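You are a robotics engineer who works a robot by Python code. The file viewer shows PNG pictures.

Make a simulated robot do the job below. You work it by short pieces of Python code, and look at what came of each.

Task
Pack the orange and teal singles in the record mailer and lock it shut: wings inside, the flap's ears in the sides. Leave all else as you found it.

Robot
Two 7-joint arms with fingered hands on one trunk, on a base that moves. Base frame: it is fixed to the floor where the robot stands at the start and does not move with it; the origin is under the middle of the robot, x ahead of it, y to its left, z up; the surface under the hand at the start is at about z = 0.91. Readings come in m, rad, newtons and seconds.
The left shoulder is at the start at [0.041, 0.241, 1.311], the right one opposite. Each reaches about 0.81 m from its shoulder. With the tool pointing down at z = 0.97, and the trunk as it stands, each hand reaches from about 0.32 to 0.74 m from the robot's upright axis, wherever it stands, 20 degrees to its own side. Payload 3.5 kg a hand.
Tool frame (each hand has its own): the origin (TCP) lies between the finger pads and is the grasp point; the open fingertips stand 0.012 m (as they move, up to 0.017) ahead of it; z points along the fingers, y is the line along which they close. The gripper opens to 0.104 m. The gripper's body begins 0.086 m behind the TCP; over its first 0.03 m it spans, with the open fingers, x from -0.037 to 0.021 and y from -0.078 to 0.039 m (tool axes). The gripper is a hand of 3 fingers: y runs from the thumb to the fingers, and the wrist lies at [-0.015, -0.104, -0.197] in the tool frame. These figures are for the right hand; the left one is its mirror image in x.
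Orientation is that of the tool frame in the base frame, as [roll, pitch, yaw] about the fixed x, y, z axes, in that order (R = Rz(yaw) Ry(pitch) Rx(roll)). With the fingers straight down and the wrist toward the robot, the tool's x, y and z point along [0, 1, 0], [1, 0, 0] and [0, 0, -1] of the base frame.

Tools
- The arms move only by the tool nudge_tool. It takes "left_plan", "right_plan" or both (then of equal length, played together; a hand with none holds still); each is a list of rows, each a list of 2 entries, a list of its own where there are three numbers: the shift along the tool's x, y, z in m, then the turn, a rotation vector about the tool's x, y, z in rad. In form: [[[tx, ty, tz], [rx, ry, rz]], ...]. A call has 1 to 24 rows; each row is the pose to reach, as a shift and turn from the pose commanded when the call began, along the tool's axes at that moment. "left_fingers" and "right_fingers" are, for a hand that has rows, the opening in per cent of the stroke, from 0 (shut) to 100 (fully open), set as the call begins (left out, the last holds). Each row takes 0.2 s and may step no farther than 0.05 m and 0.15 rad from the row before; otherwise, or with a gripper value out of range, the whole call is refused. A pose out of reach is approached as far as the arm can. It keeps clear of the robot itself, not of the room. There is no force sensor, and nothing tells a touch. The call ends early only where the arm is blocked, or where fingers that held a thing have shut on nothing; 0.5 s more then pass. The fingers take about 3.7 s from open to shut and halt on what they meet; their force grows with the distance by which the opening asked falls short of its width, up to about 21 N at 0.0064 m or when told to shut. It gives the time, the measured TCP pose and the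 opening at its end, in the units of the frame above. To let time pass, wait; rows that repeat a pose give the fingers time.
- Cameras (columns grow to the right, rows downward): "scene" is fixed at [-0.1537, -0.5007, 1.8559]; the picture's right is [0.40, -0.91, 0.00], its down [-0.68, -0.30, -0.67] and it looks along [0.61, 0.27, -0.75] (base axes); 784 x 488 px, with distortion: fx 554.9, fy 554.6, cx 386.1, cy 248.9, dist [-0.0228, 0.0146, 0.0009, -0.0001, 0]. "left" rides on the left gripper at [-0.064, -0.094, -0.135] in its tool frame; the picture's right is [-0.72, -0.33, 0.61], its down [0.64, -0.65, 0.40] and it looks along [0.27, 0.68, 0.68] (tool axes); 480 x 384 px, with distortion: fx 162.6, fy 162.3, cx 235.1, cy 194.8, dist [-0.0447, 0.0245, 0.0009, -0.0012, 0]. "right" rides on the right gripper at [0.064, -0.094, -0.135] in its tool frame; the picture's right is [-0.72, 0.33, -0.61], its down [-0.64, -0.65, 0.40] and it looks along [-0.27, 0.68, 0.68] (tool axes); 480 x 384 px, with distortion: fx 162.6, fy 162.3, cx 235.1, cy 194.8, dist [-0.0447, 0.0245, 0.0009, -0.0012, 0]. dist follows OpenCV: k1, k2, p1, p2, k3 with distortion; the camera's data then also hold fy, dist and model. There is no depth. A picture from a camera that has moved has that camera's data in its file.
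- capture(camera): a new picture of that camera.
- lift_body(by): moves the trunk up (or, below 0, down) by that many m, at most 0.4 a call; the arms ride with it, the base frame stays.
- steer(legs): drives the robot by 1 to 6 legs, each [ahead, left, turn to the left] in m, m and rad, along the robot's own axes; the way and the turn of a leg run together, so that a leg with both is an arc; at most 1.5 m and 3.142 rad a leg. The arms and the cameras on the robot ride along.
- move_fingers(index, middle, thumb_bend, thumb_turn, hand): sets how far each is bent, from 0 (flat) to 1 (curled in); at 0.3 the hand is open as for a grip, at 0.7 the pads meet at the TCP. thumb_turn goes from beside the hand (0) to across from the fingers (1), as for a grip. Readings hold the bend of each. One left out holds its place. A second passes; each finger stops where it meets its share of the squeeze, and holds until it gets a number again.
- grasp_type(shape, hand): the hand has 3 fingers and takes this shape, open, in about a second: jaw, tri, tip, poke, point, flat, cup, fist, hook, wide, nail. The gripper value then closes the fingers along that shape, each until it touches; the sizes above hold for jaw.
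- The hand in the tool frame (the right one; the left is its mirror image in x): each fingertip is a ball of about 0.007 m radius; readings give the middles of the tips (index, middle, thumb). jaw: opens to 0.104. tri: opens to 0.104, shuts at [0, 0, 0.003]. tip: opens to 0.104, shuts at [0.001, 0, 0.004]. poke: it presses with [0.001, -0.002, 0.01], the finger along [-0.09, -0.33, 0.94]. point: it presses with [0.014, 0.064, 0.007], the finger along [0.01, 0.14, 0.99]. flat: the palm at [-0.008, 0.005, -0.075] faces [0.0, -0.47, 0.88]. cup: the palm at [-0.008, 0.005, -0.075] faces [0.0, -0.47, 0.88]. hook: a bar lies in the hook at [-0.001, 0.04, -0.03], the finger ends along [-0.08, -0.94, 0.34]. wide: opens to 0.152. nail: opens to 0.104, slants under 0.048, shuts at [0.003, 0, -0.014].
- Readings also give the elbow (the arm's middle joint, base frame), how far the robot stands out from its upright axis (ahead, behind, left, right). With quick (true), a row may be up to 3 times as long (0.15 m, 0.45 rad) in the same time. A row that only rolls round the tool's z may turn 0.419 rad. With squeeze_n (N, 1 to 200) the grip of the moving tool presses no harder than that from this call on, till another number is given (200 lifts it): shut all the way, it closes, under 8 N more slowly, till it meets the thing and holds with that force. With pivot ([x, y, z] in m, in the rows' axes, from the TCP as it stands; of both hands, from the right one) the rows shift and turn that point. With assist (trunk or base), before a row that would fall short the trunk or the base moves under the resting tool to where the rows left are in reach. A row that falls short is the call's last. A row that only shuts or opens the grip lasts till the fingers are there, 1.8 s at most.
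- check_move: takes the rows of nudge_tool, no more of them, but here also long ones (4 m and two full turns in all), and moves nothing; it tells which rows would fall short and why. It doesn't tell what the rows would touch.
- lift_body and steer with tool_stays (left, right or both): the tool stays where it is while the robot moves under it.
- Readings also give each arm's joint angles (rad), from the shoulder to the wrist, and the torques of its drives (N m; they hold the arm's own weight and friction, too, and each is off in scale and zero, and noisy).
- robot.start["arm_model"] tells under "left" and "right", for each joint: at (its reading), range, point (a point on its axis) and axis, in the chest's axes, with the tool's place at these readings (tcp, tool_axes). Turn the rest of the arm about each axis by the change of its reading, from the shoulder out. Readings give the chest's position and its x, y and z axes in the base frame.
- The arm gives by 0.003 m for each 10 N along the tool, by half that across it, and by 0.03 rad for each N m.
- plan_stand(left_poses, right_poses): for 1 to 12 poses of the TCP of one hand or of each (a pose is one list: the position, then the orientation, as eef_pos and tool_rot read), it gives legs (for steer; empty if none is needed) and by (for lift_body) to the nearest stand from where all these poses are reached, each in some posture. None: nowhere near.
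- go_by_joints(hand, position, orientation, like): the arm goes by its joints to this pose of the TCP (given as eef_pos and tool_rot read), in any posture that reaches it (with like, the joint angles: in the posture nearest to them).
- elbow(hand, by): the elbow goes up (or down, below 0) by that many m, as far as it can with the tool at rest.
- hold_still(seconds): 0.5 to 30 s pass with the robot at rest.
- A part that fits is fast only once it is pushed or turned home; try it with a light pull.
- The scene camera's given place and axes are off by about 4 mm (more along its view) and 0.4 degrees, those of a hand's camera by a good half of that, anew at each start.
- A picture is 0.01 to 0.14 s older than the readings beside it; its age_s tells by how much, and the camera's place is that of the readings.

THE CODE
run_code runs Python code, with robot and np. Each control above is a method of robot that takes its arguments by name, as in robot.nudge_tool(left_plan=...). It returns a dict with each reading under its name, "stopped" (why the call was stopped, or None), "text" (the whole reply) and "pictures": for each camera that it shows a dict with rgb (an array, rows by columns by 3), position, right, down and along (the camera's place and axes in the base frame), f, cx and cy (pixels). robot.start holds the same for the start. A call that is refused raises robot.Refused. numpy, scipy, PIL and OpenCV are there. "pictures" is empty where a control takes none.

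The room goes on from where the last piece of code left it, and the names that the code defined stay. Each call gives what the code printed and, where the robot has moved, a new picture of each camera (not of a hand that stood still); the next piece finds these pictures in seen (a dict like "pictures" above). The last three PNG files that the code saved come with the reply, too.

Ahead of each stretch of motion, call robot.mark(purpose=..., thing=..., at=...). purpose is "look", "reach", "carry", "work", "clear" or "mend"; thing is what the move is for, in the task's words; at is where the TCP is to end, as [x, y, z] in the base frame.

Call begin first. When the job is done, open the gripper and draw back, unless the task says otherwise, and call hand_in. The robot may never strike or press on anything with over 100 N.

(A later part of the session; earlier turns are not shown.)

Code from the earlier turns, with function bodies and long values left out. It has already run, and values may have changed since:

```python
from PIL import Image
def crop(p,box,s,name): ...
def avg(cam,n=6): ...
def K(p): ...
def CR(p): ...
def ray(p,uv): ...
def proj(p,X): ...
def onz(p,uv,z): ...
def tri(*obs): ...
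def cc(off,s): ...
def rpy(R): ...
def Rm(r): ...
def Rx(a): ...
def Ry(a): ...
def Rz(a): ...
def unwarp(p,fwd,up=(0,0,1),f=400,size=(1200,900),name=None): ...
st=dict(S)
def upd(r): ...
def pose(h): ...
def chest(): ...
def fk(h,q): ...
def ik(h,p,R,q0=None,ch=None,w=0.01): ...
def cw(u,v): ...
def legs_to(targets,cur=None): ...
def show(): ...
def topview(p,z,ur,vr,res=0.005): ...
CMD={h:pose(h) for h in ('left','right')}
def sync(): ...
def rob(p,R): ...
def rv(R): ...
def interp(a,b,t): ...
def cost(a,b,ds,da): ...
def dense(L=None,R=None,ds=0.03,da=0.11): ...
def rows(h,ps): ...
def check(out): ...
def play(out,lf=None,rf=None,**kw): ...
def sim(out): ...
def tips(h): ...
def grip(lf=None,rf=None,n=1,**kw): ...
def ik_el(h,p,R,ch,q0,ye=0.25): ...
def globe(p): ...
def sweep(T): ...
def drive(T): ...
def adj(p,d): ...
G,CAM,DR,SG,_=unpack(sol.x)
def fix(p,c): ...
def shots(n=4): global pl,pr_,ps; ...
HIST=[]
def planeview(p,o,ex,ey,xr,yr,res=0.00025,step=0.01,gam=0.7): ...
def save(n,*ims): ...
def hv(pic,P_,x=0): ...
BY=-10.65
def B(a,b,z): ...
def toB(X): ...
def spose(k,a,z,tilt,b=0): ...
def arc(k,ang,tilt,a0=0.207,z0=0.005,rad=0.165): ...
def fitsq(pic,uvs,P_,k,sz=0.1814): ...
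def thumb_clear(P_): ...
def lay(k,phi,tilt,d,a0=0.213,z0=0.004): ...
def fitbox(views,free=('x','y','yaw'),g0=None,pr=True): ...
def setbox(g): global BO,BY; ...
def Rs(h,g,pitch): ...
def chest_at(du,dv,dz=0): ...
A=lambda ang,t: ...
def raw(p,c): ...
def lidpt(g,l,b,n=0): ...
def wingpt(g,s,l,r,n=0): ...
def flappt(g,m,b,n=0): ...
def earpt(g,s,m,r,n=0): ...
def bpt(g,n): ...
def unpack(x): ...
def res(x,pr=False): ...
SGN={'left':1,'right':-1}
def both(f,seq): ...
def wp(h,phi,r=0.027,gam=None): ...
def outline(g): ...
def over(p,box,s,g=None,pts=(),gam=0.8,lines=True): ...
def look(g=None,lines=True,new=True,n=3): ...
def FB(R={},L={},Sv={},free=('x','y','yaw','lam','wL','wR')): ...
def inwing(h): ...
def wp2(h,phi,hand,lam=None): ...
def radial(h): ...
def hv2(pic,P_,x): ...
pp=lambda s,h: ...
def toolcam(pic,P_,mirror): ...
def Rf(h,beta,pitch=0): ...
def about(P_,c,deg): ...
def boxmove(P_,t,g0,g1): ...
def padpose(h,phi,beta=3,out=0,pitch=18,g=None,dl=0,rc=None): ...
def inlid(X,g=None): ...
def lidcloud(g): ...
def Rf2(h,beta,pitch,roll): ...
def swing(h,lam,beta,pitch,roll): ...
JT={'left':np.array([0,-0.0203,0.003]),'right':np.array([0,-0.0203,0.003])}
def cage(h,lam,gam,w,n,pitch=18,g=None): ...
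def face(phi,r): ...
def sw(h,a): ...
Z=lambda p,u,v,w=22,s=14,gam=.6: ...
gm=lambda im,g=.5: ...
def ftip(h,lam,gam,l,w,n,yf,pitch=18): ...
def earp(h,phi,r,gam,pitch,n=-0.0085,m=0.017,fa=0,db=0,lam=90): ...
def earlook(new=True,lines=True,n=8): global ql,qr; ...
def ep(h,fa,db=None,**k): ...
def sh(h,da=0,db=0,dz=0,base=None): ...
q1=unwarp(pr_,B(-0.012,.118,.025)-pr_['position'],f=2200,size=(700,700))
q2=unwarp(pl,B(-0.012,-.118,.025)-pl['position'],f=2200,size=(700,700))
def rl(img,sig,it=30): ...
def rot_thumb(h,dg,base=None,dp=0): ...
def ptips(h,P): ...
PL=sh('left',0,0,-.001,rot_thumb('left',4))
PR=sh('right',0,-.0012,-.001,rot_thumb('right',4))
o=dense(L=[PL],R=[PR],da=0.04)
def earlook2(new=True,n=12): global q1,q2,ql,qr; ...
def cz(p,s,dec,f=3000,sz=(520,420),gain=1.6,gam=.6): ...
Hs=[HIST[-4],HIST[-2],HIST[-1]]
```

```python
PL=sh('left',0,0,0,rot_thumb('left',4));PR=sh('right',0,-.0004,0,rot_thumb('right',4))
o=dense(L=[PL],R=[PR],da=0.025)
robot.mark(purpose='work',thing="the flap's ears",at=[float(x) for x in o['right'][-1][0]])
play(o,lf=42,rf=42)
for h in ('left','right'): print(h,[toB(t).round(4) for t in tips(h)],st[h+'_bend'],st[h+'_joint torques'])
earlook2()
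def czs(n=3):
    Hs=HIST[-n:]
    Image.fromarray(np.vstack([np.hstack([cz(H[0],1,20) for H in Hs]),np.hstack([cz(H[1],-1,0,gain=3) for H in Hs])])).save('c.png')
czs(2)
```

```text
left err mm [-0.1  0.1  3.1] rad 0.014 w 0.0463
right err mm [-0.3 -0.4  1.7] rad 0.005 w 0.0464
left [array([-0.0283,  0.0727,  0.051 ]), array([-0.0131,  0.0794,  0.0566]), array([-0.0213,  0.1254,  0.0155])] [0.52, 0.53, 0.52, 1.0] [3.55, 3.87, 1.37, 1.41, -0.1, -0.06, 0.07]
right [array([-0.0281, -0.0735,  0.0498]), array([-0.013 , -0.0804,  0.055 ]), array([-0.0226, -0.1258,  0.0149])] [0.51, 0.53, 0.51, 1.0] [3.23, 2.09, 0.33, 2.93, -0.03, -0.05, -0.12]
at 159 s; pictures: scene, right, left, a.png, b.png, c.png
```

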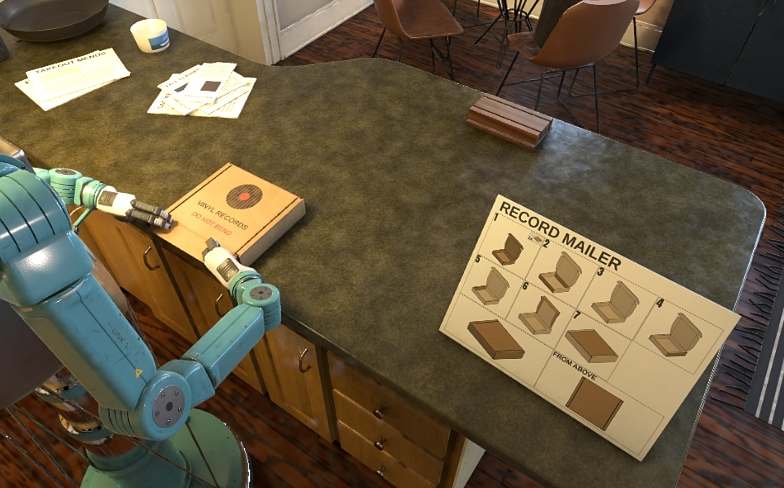

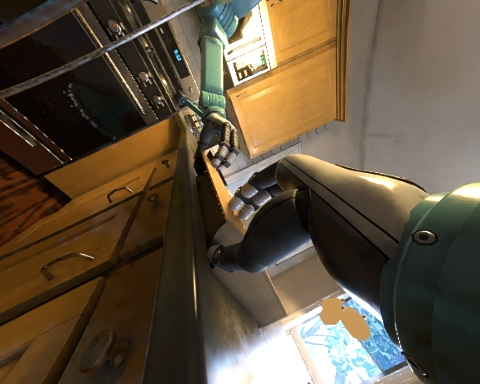

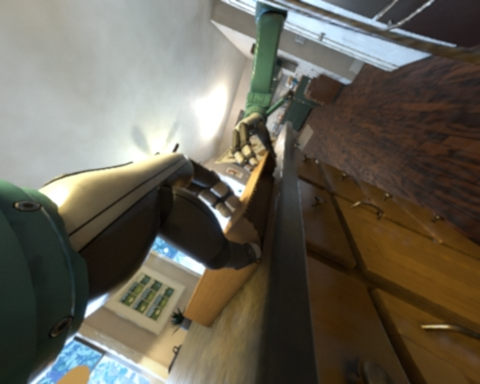

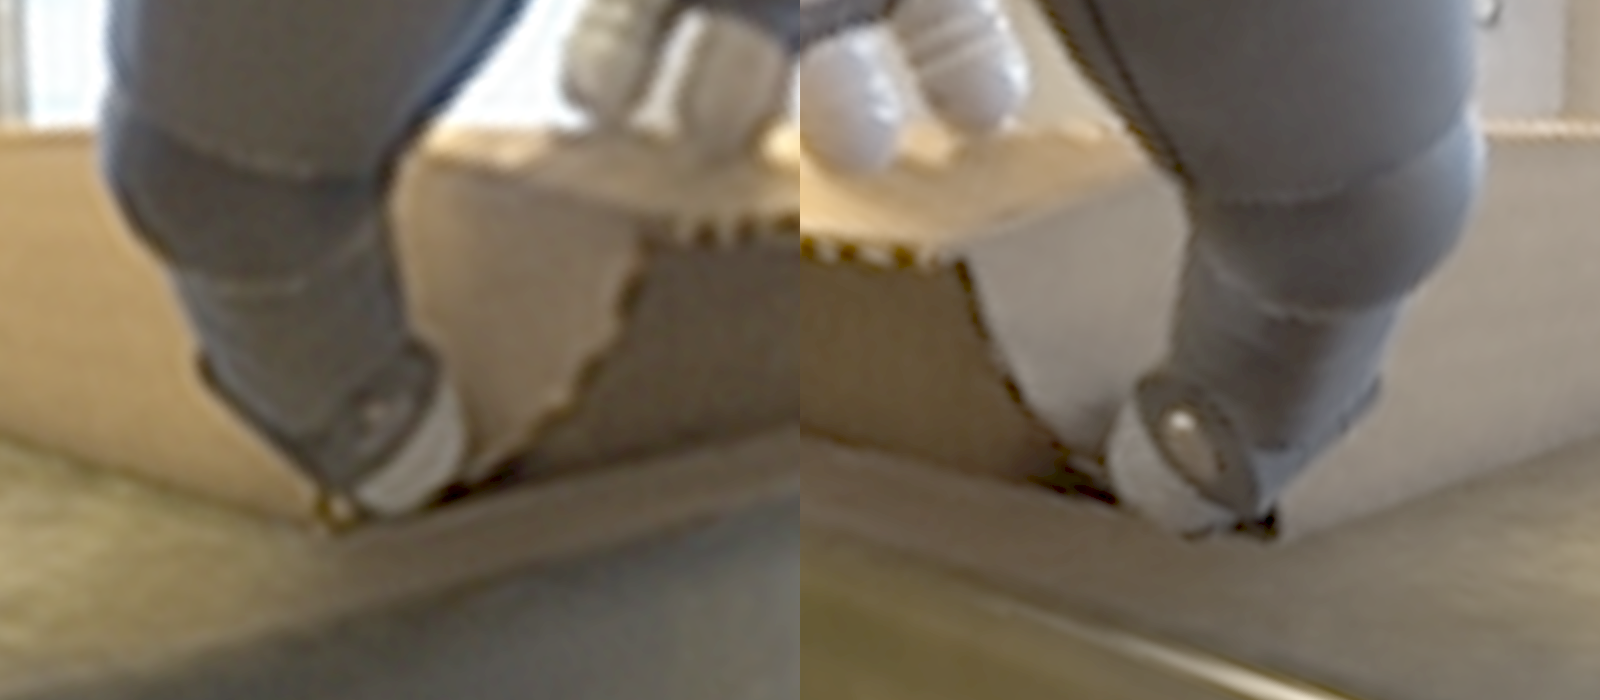

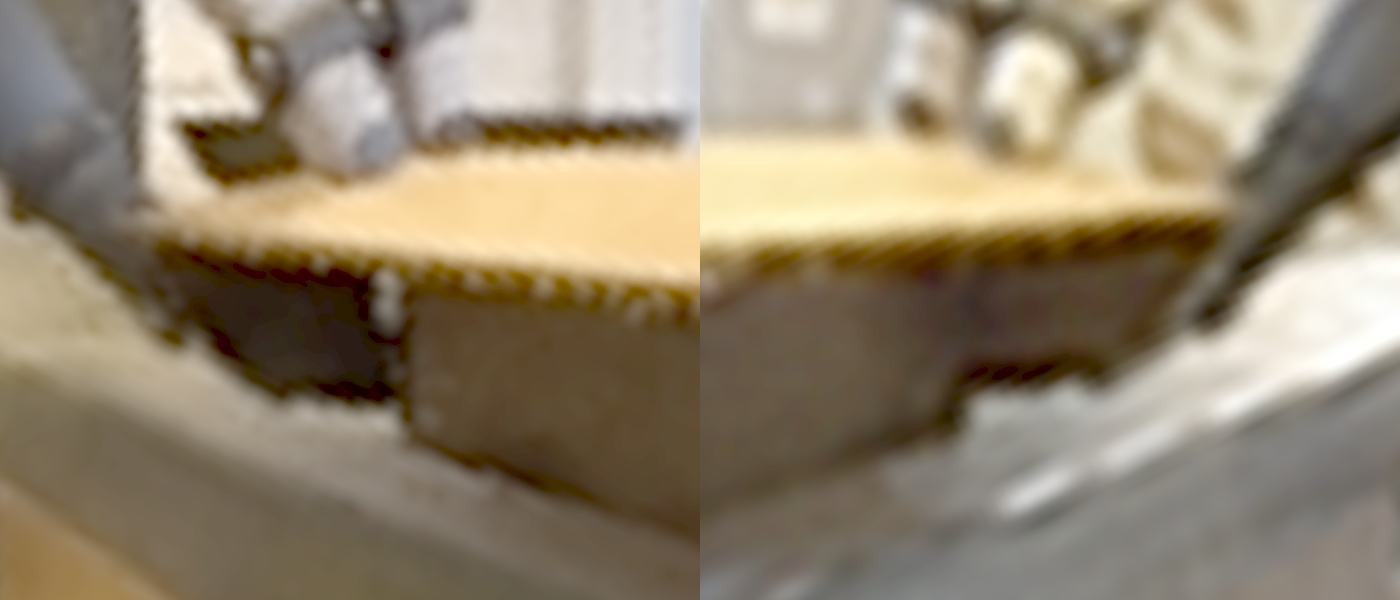

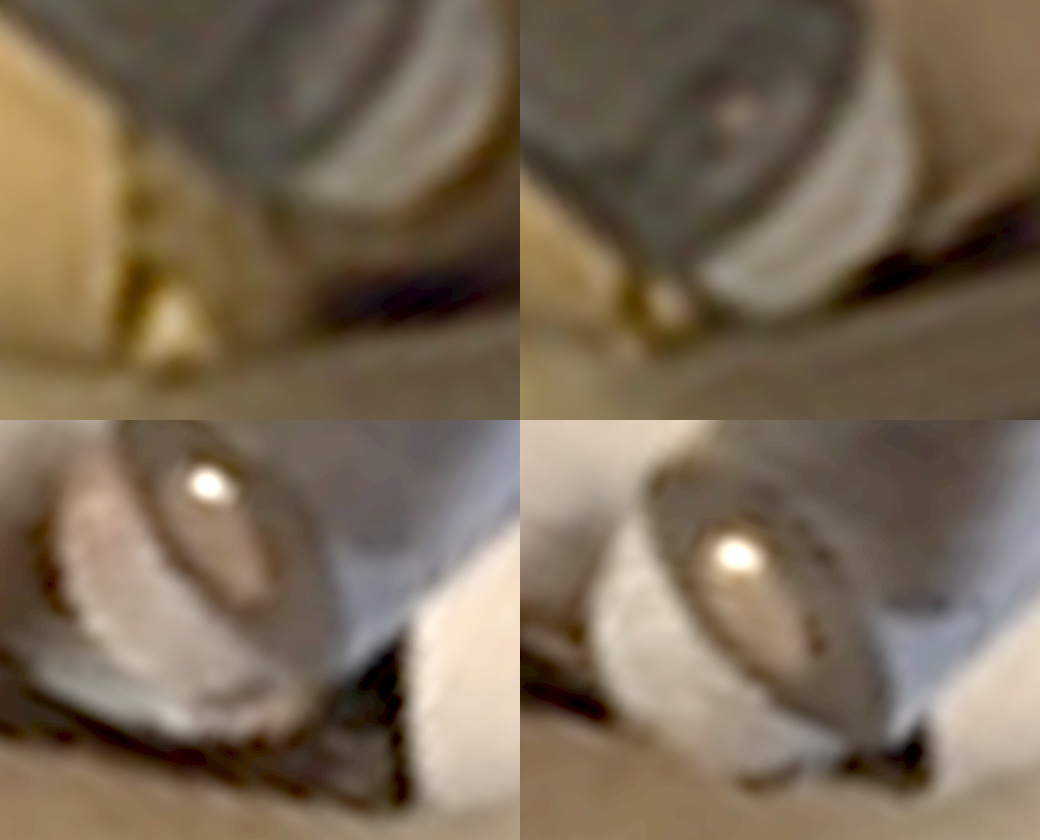

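```python
o=dense(L=[sh('left',0,-.0036,0)],ds=0.0013)
robot.mark(purpose='work',thing="the flap's left ear",at=[float(x) for x in o['left'][-1][0]])
play(o)
for h in ('left','right'): print(h,[toB(t).round(4) for t in tips(h)],st[h+'_bend'],st[h+'_joint torques'])
earlook2();czs(2)
```

```text
left err mm [0.6 0.6 3.2] rad 0.015 w 0.0444
left [array([-0.0278,  0.0698,  0.0512]), array([-0.0126,  0.0764,  0.0567]), array([-0.0218,  0.1191,  0.018 ])] [0.52, 0.54, 0.53, 1.0] [4.54, 2.91, 1.18, 1.55, -0.15, -0.27, 0.12]
right [array([-0.0275, -0.0731,  0.0507]), array([-0.0133, -0.0786,  0.0549]), array([-0.0234, -0.1208,  0.0184])] [0.52, 0.54, 0.54, 1.0] [2.32, 2.71, 0.87, 3.15, -0.11, 0.13, -0.07]
at 160 s; pictures: scene, left, a.png, b.png, c.png
```

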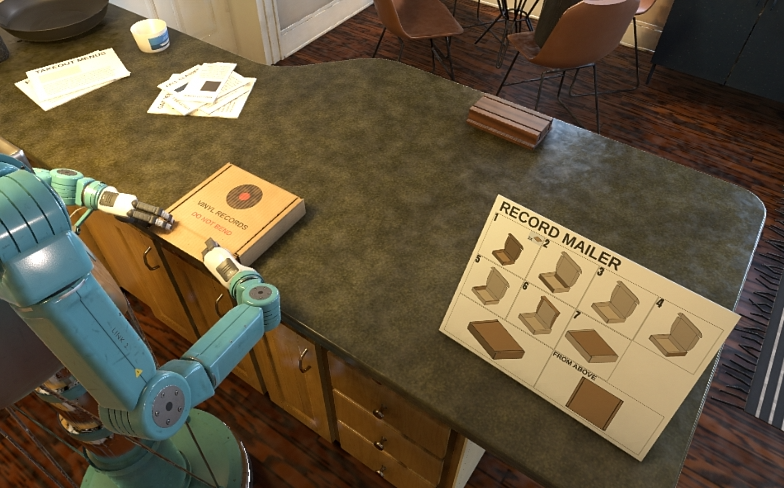

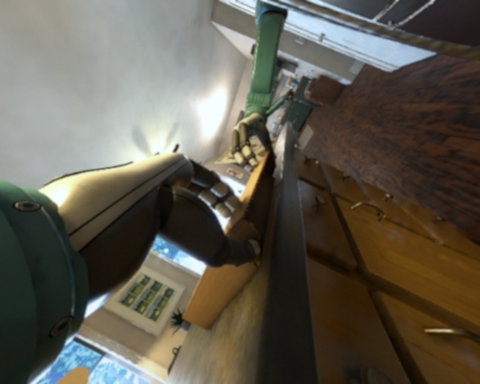

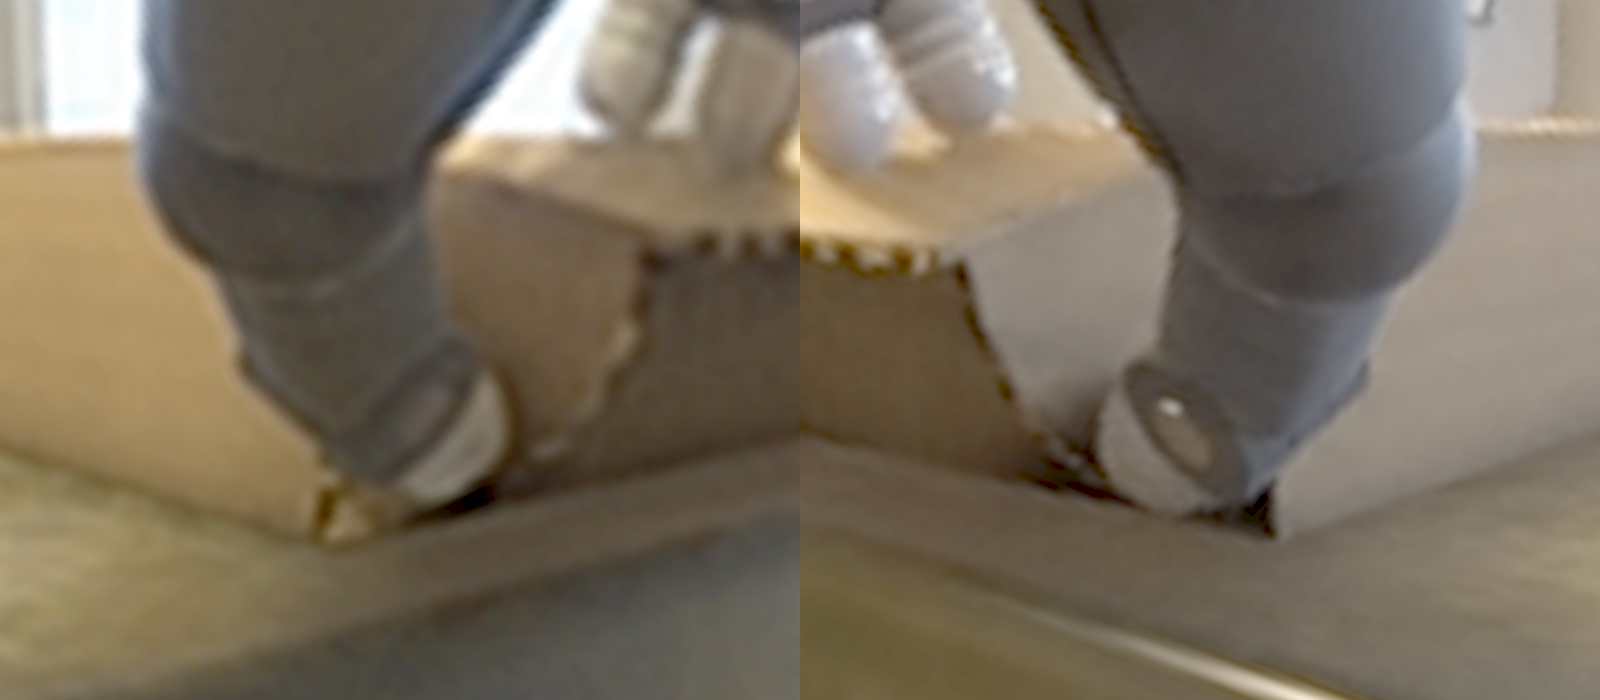

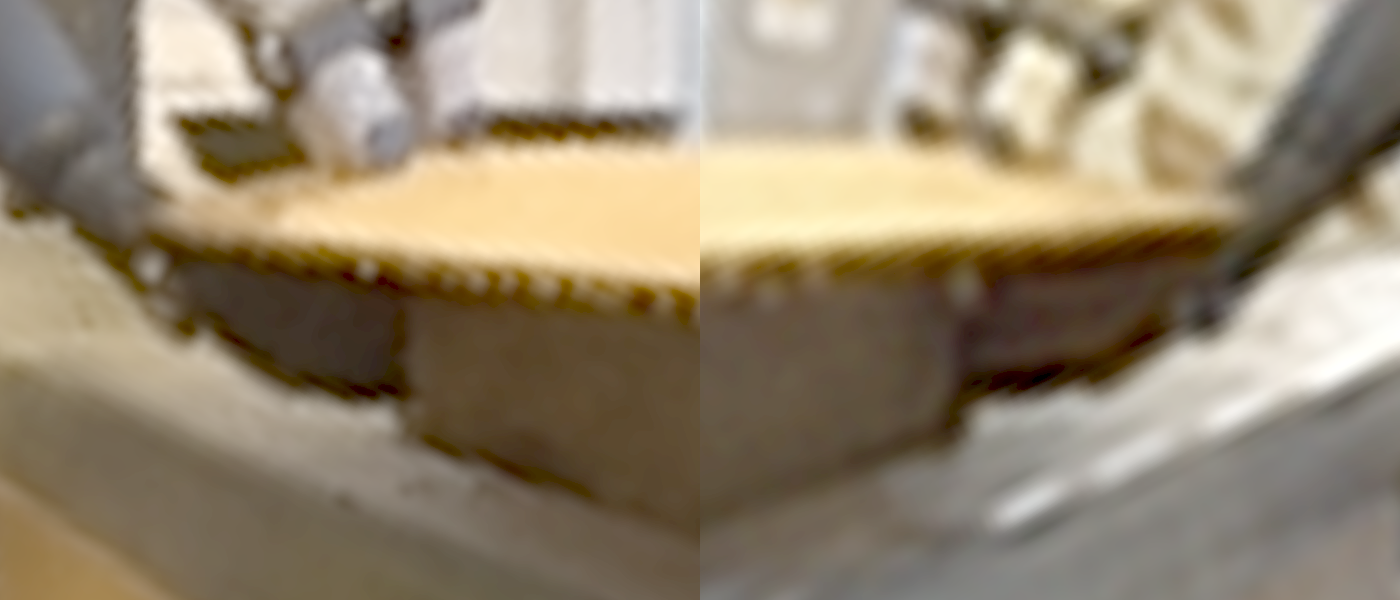

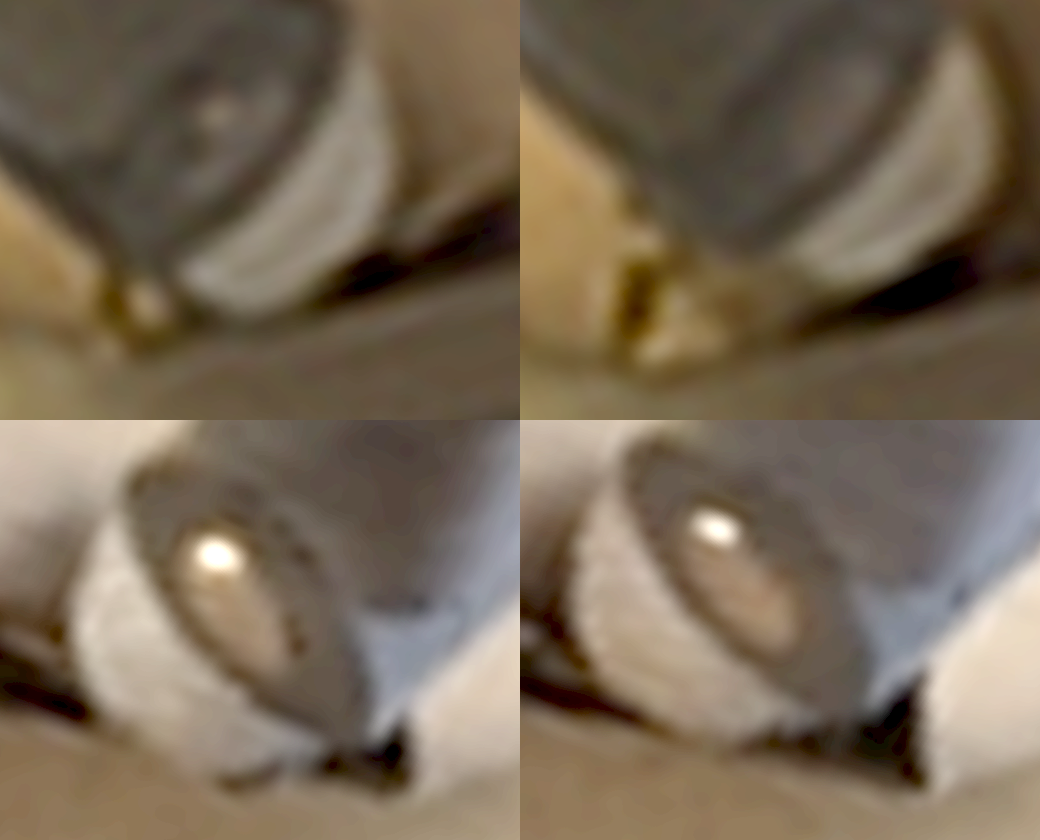

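```python
from scipy.optimize import least_squares
def fang(H,s,pc,pw):
    p=H[0] if s>0 else H[1]
    q=unwarp(p,B(-0.012,s*.118,.024)-p['position'],f=1500,size=(800,700))
    def res(x):
        off=Rz(BY)@[0,x[1],x[2]];g=dict(G,fa=x[0])
        return np.r_[proj(q,flappt(g,G['Lf'],s*(G['wf']+x[3]),0.0013)+off)[0]-pc,proj(q,B(0,s*G['wo'],0)+off)[0]-pw]
    r=least_squares(res,[10,0,0,0],x_scale=[1,.001,.001,.001]);return (r.x*[1,1000,1000,1000]).round(1)
for H,a,b,c,d in ((HIST[-3],(658,238),(325,542),(155,258),(480,548)),(HIST[-2],(648,240),(322,532),(162,262),(483,540)),(HIST[-1],(655,262),(318,545),(162,265),(478,537))):
    print(fang(H,1,a,b),fang(H,-1,c,d))
save('a.png',*[over(H[2],(135,200,265,285),4,lines=False) for H in HIST[-3:]])
```

```text
[ 9.9 -1.2 -0.3  4.1] [10.1  0.2 -1.4  4.3]
[ 9.3 -0.7  0.5  5.4] [ 9.5 -0.4 -0.8  4.7]
[11.  -0.1 -0.6  3.6] [10.1  0.3 -0.6  4.9]
at 160 s; pictures: a.png
```

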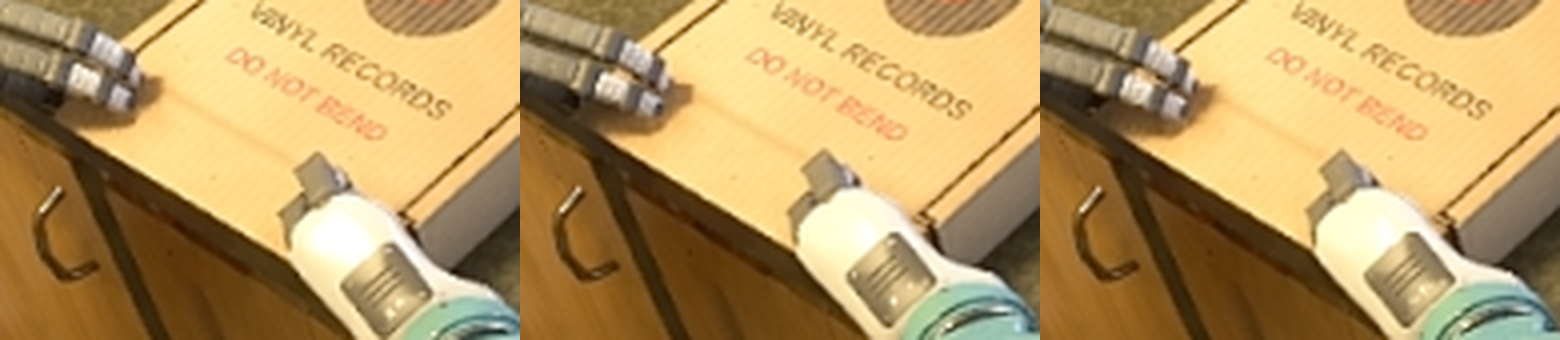

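```python
for i in range(2):
    r=robot.capture(camera='left');print([k for k in r],r.get('clock'),r.get('left_bend'),r.get('right_bend'),r.get('left_fingertips'),r.get('right_fingertips'))
upd(r)
for h in ('left','right'): print(h,[toB(t).round(4) for t in tips(h)],st[h+'_bend'],st[h+'_joint torques'])
```

```text
['stopped', 'text', 'taken', 'pictures'] None None None None None
['stopped', 'text', 'taken', 'pictures'] None None None None None
left [array([-0.0278,  0.0698,  0.0512]), array([-0.0126,  0.0764,  0.0567]), array([-0.0218,  0.1191,  0.018 ])] [0.52, 0.54, 0.53, 1.0] [4.54, 2.91, 1.18, 1.55, -0.15, -0.27, 0.12]
right [array([-0.0275, -0.0731,  0.0507]), array([-0.0133, -0.0786,  0.0549]), array([-0.0234, -0.1208,  0.0184])] [0.52, 0.54, 0.54, 1.0] [2.32, 2.71, 0.87, 3.15, -0.11, 0.13, -0.07]
at 160 s; pictures: none, as the robot has not moved
```

```python
tb={}
for h,bt in (('left',0.1228),('right',0.1234)):
    p,R=pose(h);t=np.array(st[h+'_fingertips'][2]);yb=abs((Rz(-BY)@R)[1,1]);b=abs(toB(p+R@t)[1])
    y=t[1]-(bt-b)/yb;tb[h]=float(0.56+(y+0.027)/0.13)
    print(h,t,yb,b,y,tb[h])
for H in HIST[-8:]: print(H[3]['left_bend'][2],H[3]['left_fingertips'][2],H[3]['right_bend'][2],H[3]['right_fingertips'][2])
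```

```text
left [ 0.0002 -0.0281  0.0028] 0.7917446983290244 0.11913735081374471 -0.0327260482627611 0.5159534749018377
right [ 0.0001 -0.0278  0.0027] 0.795683775864106 0.12081047384082963 -0.031054466457303545 0.5288117964822805
0.55 [0.0001, -0.0263, 0.0024] 0.55 [-0.0007, -0.0272, 0.0032]
0.55 [0.0001, -0.0263, 0.0024] 0.55 [-0.0007, -0.0272, 0.0032]
0.57 [-0.0004, -0.0247, 0.0028] 0.56 [-0.0003, -0.0264, 0.0035]
0.56 [0.0003, -0.0264, 0.0039] 0.56 [-0.0014, -0.0271, 0.003]
0.56 [0.0003, -0.0264, 0.0039] 0.56 [-0.0014, -0.0271, 0.003]
0.53 [-0.0009, -0.0272, 0.0014] 0.56 [-0.0004, -0.027, 0.0036]
0.52 [0.0013, -0.0322, 0.0032] 0.51 [-0.0003, -0.0319, 0.0028]
0.53 [0.0002, -0.0281, 0.0028] 0.54 [0.0001, -0.0278, 0.0027]
at 160 s; pictures: none, as the robot has not moved
```

```python
robot.mark(purpose='work',thing="the flap's ears",at=[float(x) for x in CMD['left'][0]])
def rep():
    for h in ('left','right'): print(h,[toB(t).round(4) for t in tips(h)],st[h+'_bend'],st[h+'_joint torques'])
r=upd(robot.move_fingers(index=0.545,middle=0.52,thumb_bend=0.512,hand='left'));print(r['stopped']);rep()
r=upd(robot.move_fingers(index=0.545,middle=0.52,thumb_bend=0.522,hand='right'));print(r['stopped']);rep()
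earlook2();czs(3)
```

```text
None
left [array([-0.0259,  0.0692,  0.0504]), array([-0.0121,  0.0735,  0.0571]), array([-0.0221,  0.112 ,  0.0205])] [0.53, 0.52, 0.6, 1.0] [4.26, 4.28, 2.02, 0.79, -0.19, -0.47, -0.01]
right [array([-0.028 , -0.0728,  0.0505]), array([-0.012 , -0.0778,  0.056 ]), array([-0.0232, -0.1231,  0.0163])] [0.52, 0.53, 0.53, 1.0] [2.65, 2.52, 0.86, 3.26, -0.06, -0.04, -0.02]
None
left [array([-0.0261,  0.0711,  0.051 ]), array([-0.0135,  0.0749,  0.0557]), array([-0.0223,  0.1214,  0.0152])] [0.54, 0.52, 0.52, 1.0] [5.66, 4.58, 2.74, 0.85, -0.07, -0.67, 0.03]
right [array([-0.0297, -0.074 ,  0.0484]), array([-0.0144, -0.0748,  0.0575]), array([-0.0237, -0.1231,  0.0154])] [0.55, 0.52, 0.51, 1.0] [1.77, 3.84, 1.84, 1.8, -0.8, 0.39, -0.15]
at 163 s; pictures: scene, a.png, b.png, c.png
```

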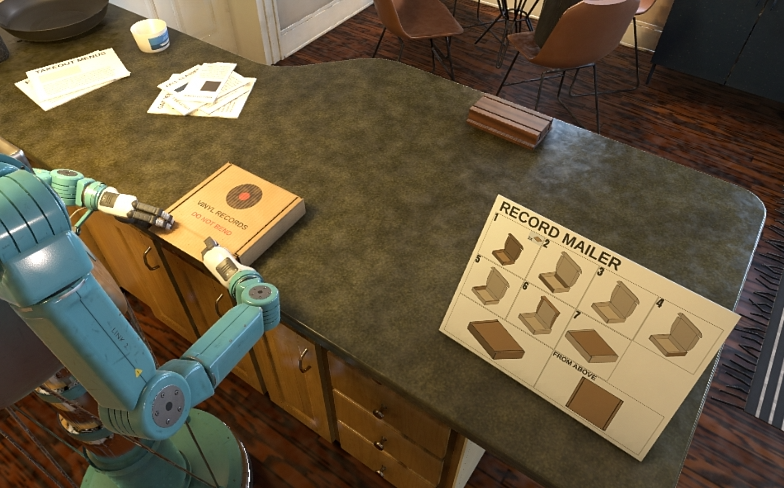

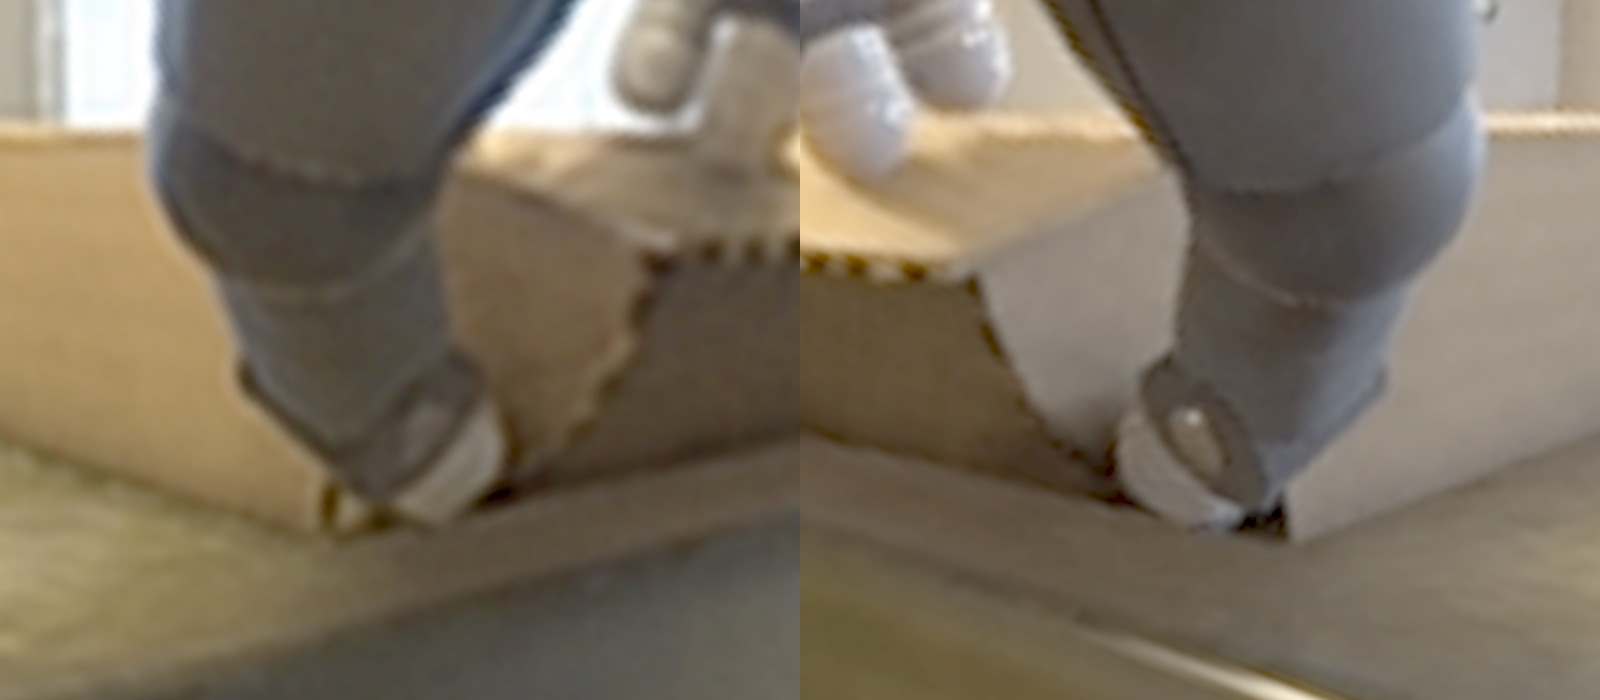

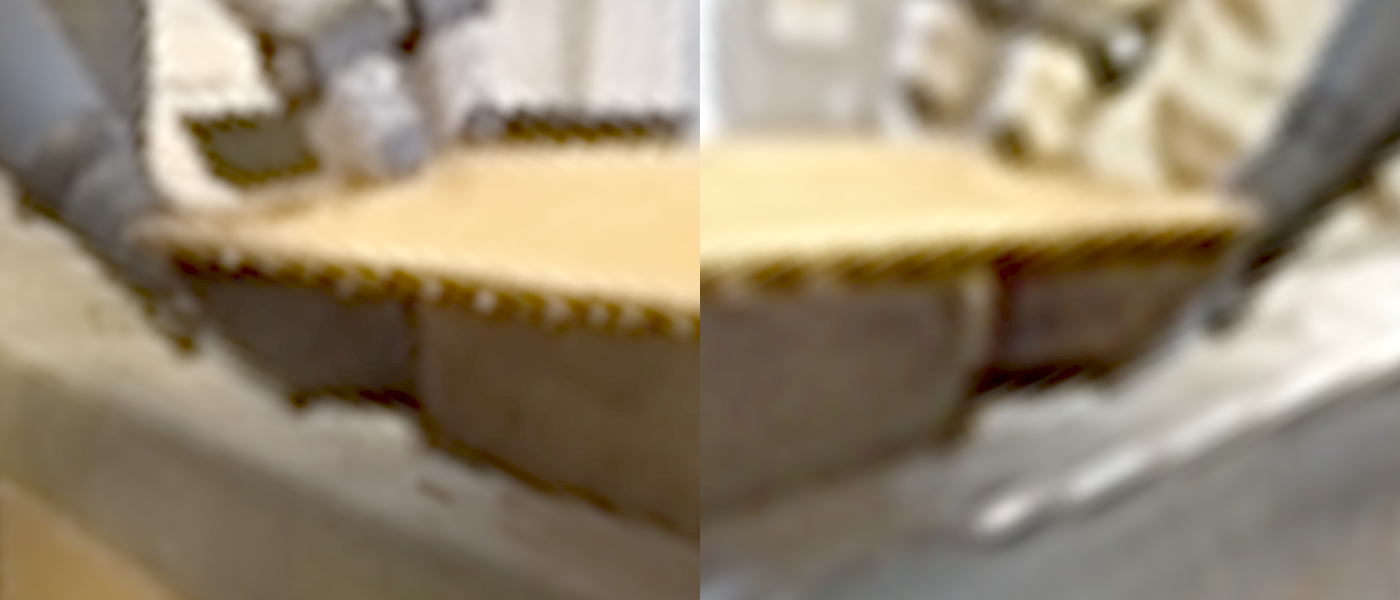

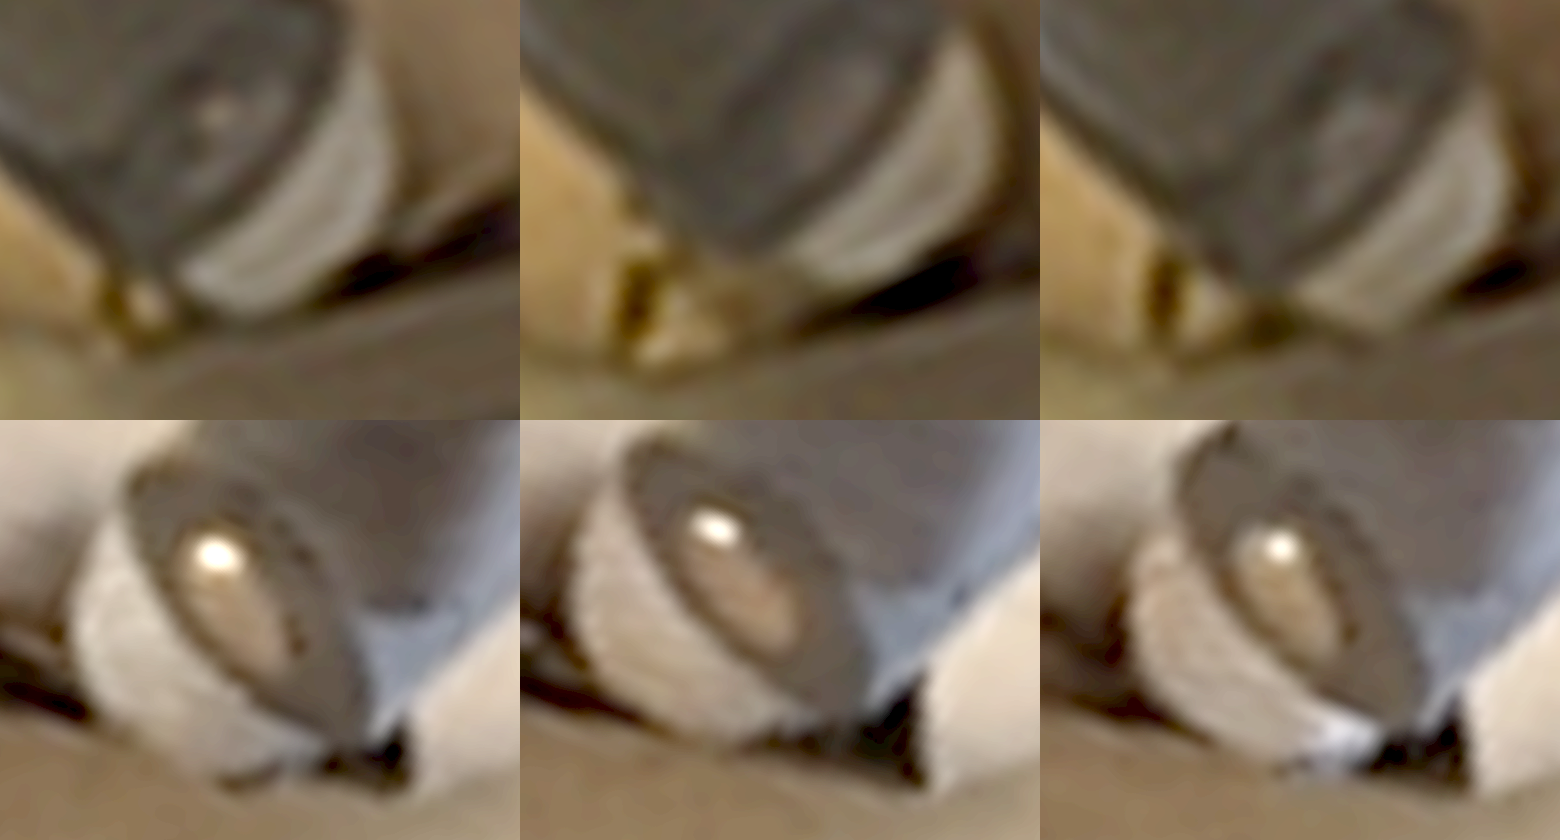

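```python
def ez(H,s,f=2200,sz=(520,560)):
    p=H[0] if s>0 else H[1]
    p=dict(p,rgb=rl(p['rgb'],0.9,12)) if s>0 else p
    q=unwarp(p,B(-0.029,s*.117,.020)-p['position'],f=f*0.85,size=sz)
    q['im']=(255*np.clip(q['rgb']/255*(1.9 if s>0 else 3),0,1)**.6).astype(np.uint8);return q
IDX=[-8,-7,-5,-4,-3,-2,-1]
print([HIST[i][3]['clock'] for i in IDX])
EQ={s:[ez(HIST[i],s) for i in IDX] for s in (1,-1)}
for s,nm in ((1,'a.png'),(-1,'b.png')):
    I=[q['im'] for q in EQ[s]];I=[I[0],I[1],I[3],I[4],I[5],I[6]]
    Image.fromarray(np.vstack([np.hstack(I[:3]),np.hstack(I[3:])])).save(nm)
```

```text
[154.2, 155.1, 156.1, 157.1, 158.7, 159.8, 163.1]
at 163 s; pictures: a.png, b.png
```

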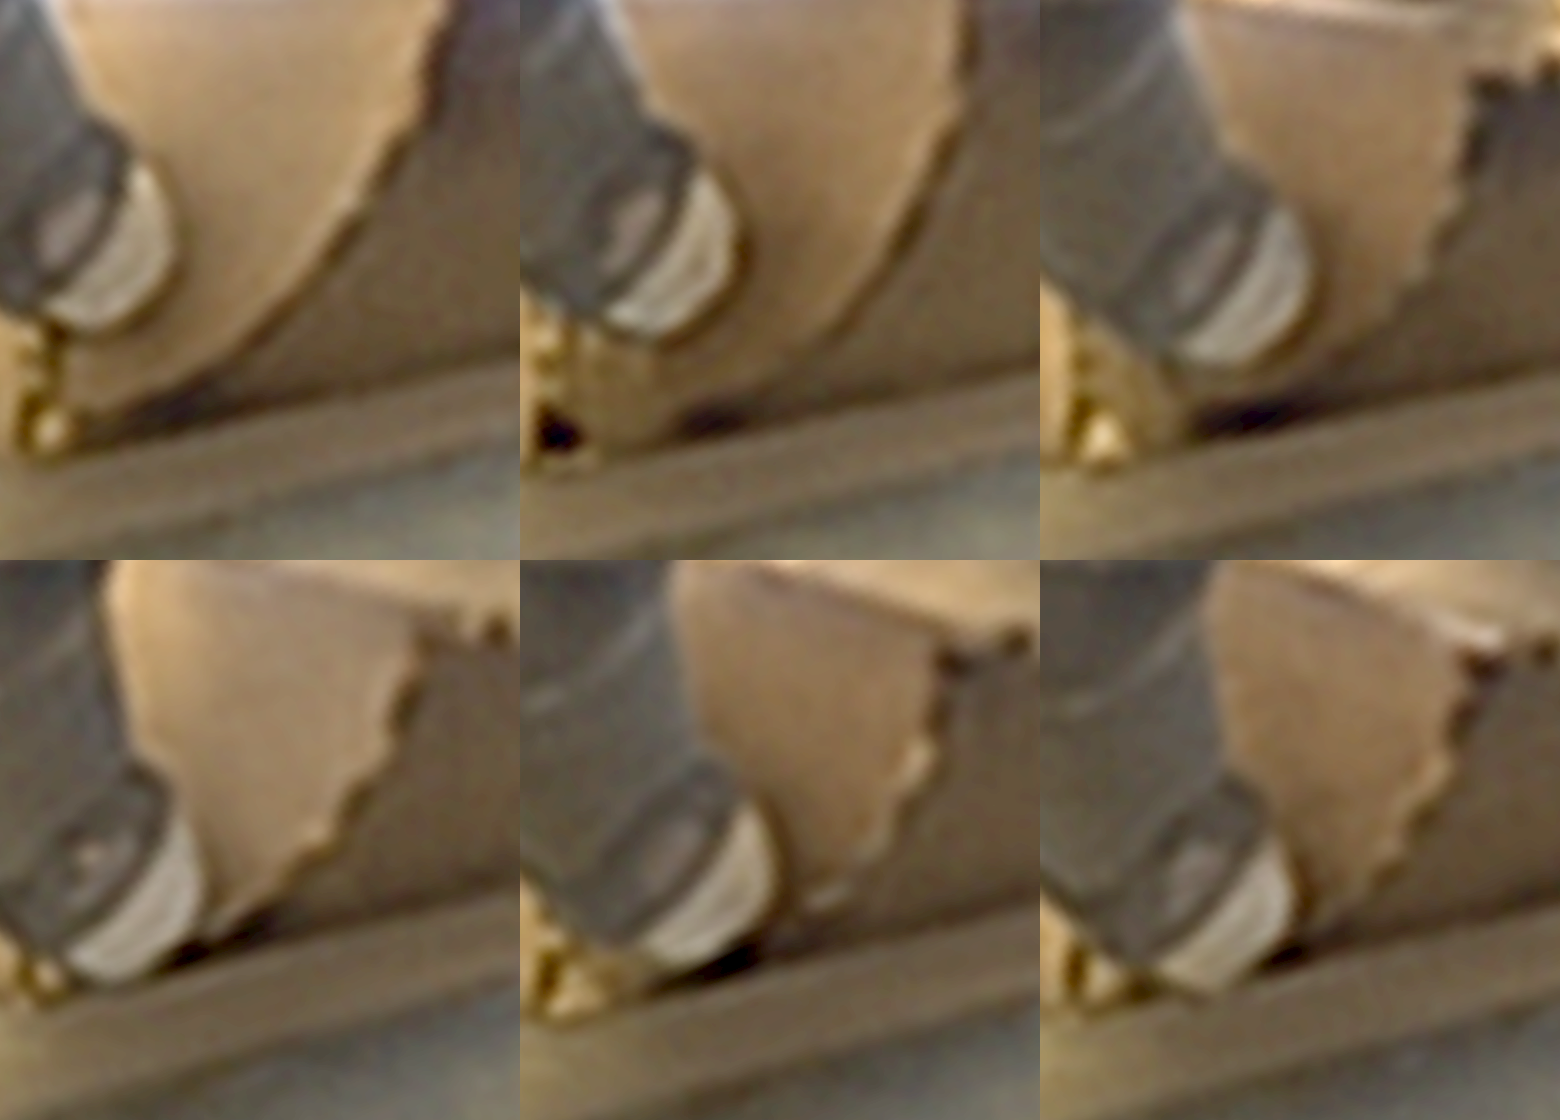

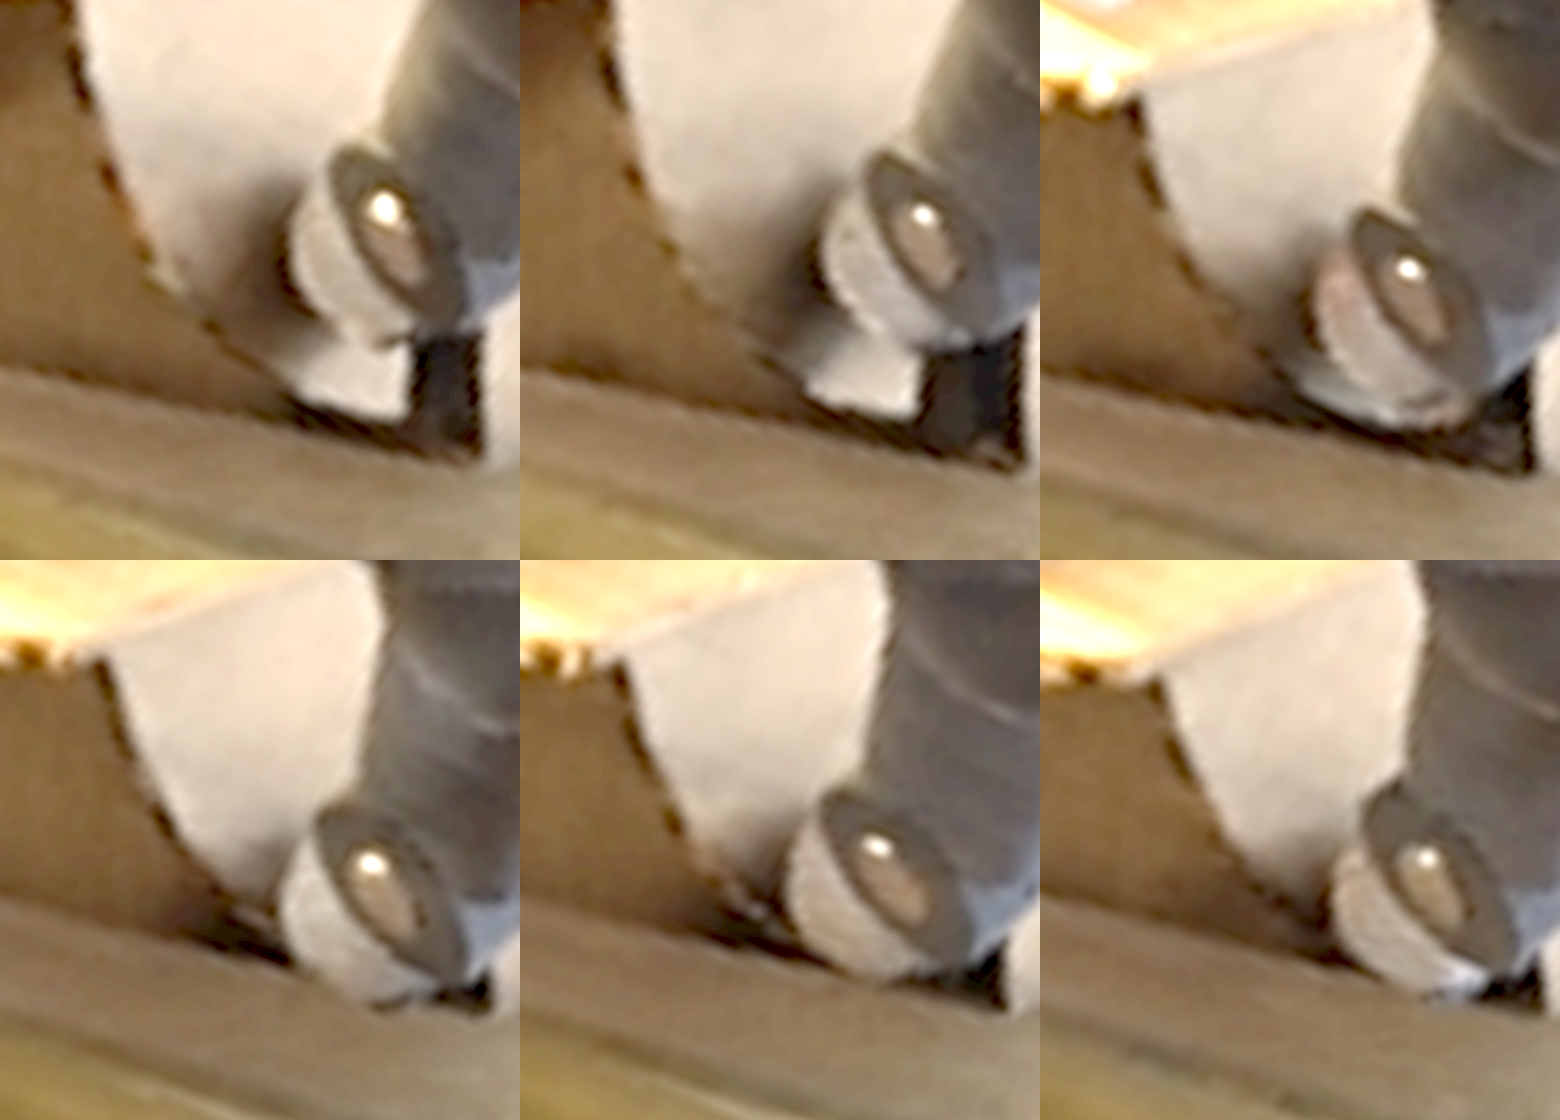

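```python
robot.mark(purpose='work',thing="the flap's left ear",at=[float(x) for x in CMD['left'][0]])
r=upd(robot.move_fingers(index=0.533,thumb_bend=0.485,hand='left'));print(r['stopped']);rep()
earlook2()
def ezs(n=3):
    Image.fromarray(np.vstack([np.hstack([ez(H,s)['im'] for H in HIST[-n:]]) for s in (1,-1)])).save('c.png')
ezs()
```

```text
None
left [array([-0.0247,  0.0694,  0.0514]), array([-0.0124,  0.074 ,  0.0563]), array([-0.0194,  0.1254,  0.012 ])] [0.51, 0.52, 0.49, 1.0] [5.33, 3.53, 2.14, 2.03, 0.06, -0.1, 0.12]
right [array([-0.0295, -0.0738,  0.0487]), array([-0.0143, -0.0747,  0.0578]), array([-0.0236, -0.123 ,  0.0157])] [0.55, 0.52, 0.51, 1.0] [1.37, 3.66, 1.7, 1.41, -0.89, 0.49, -0.21]
at 165 s; pictures: scene, left, a.png, b.png, c.png
```

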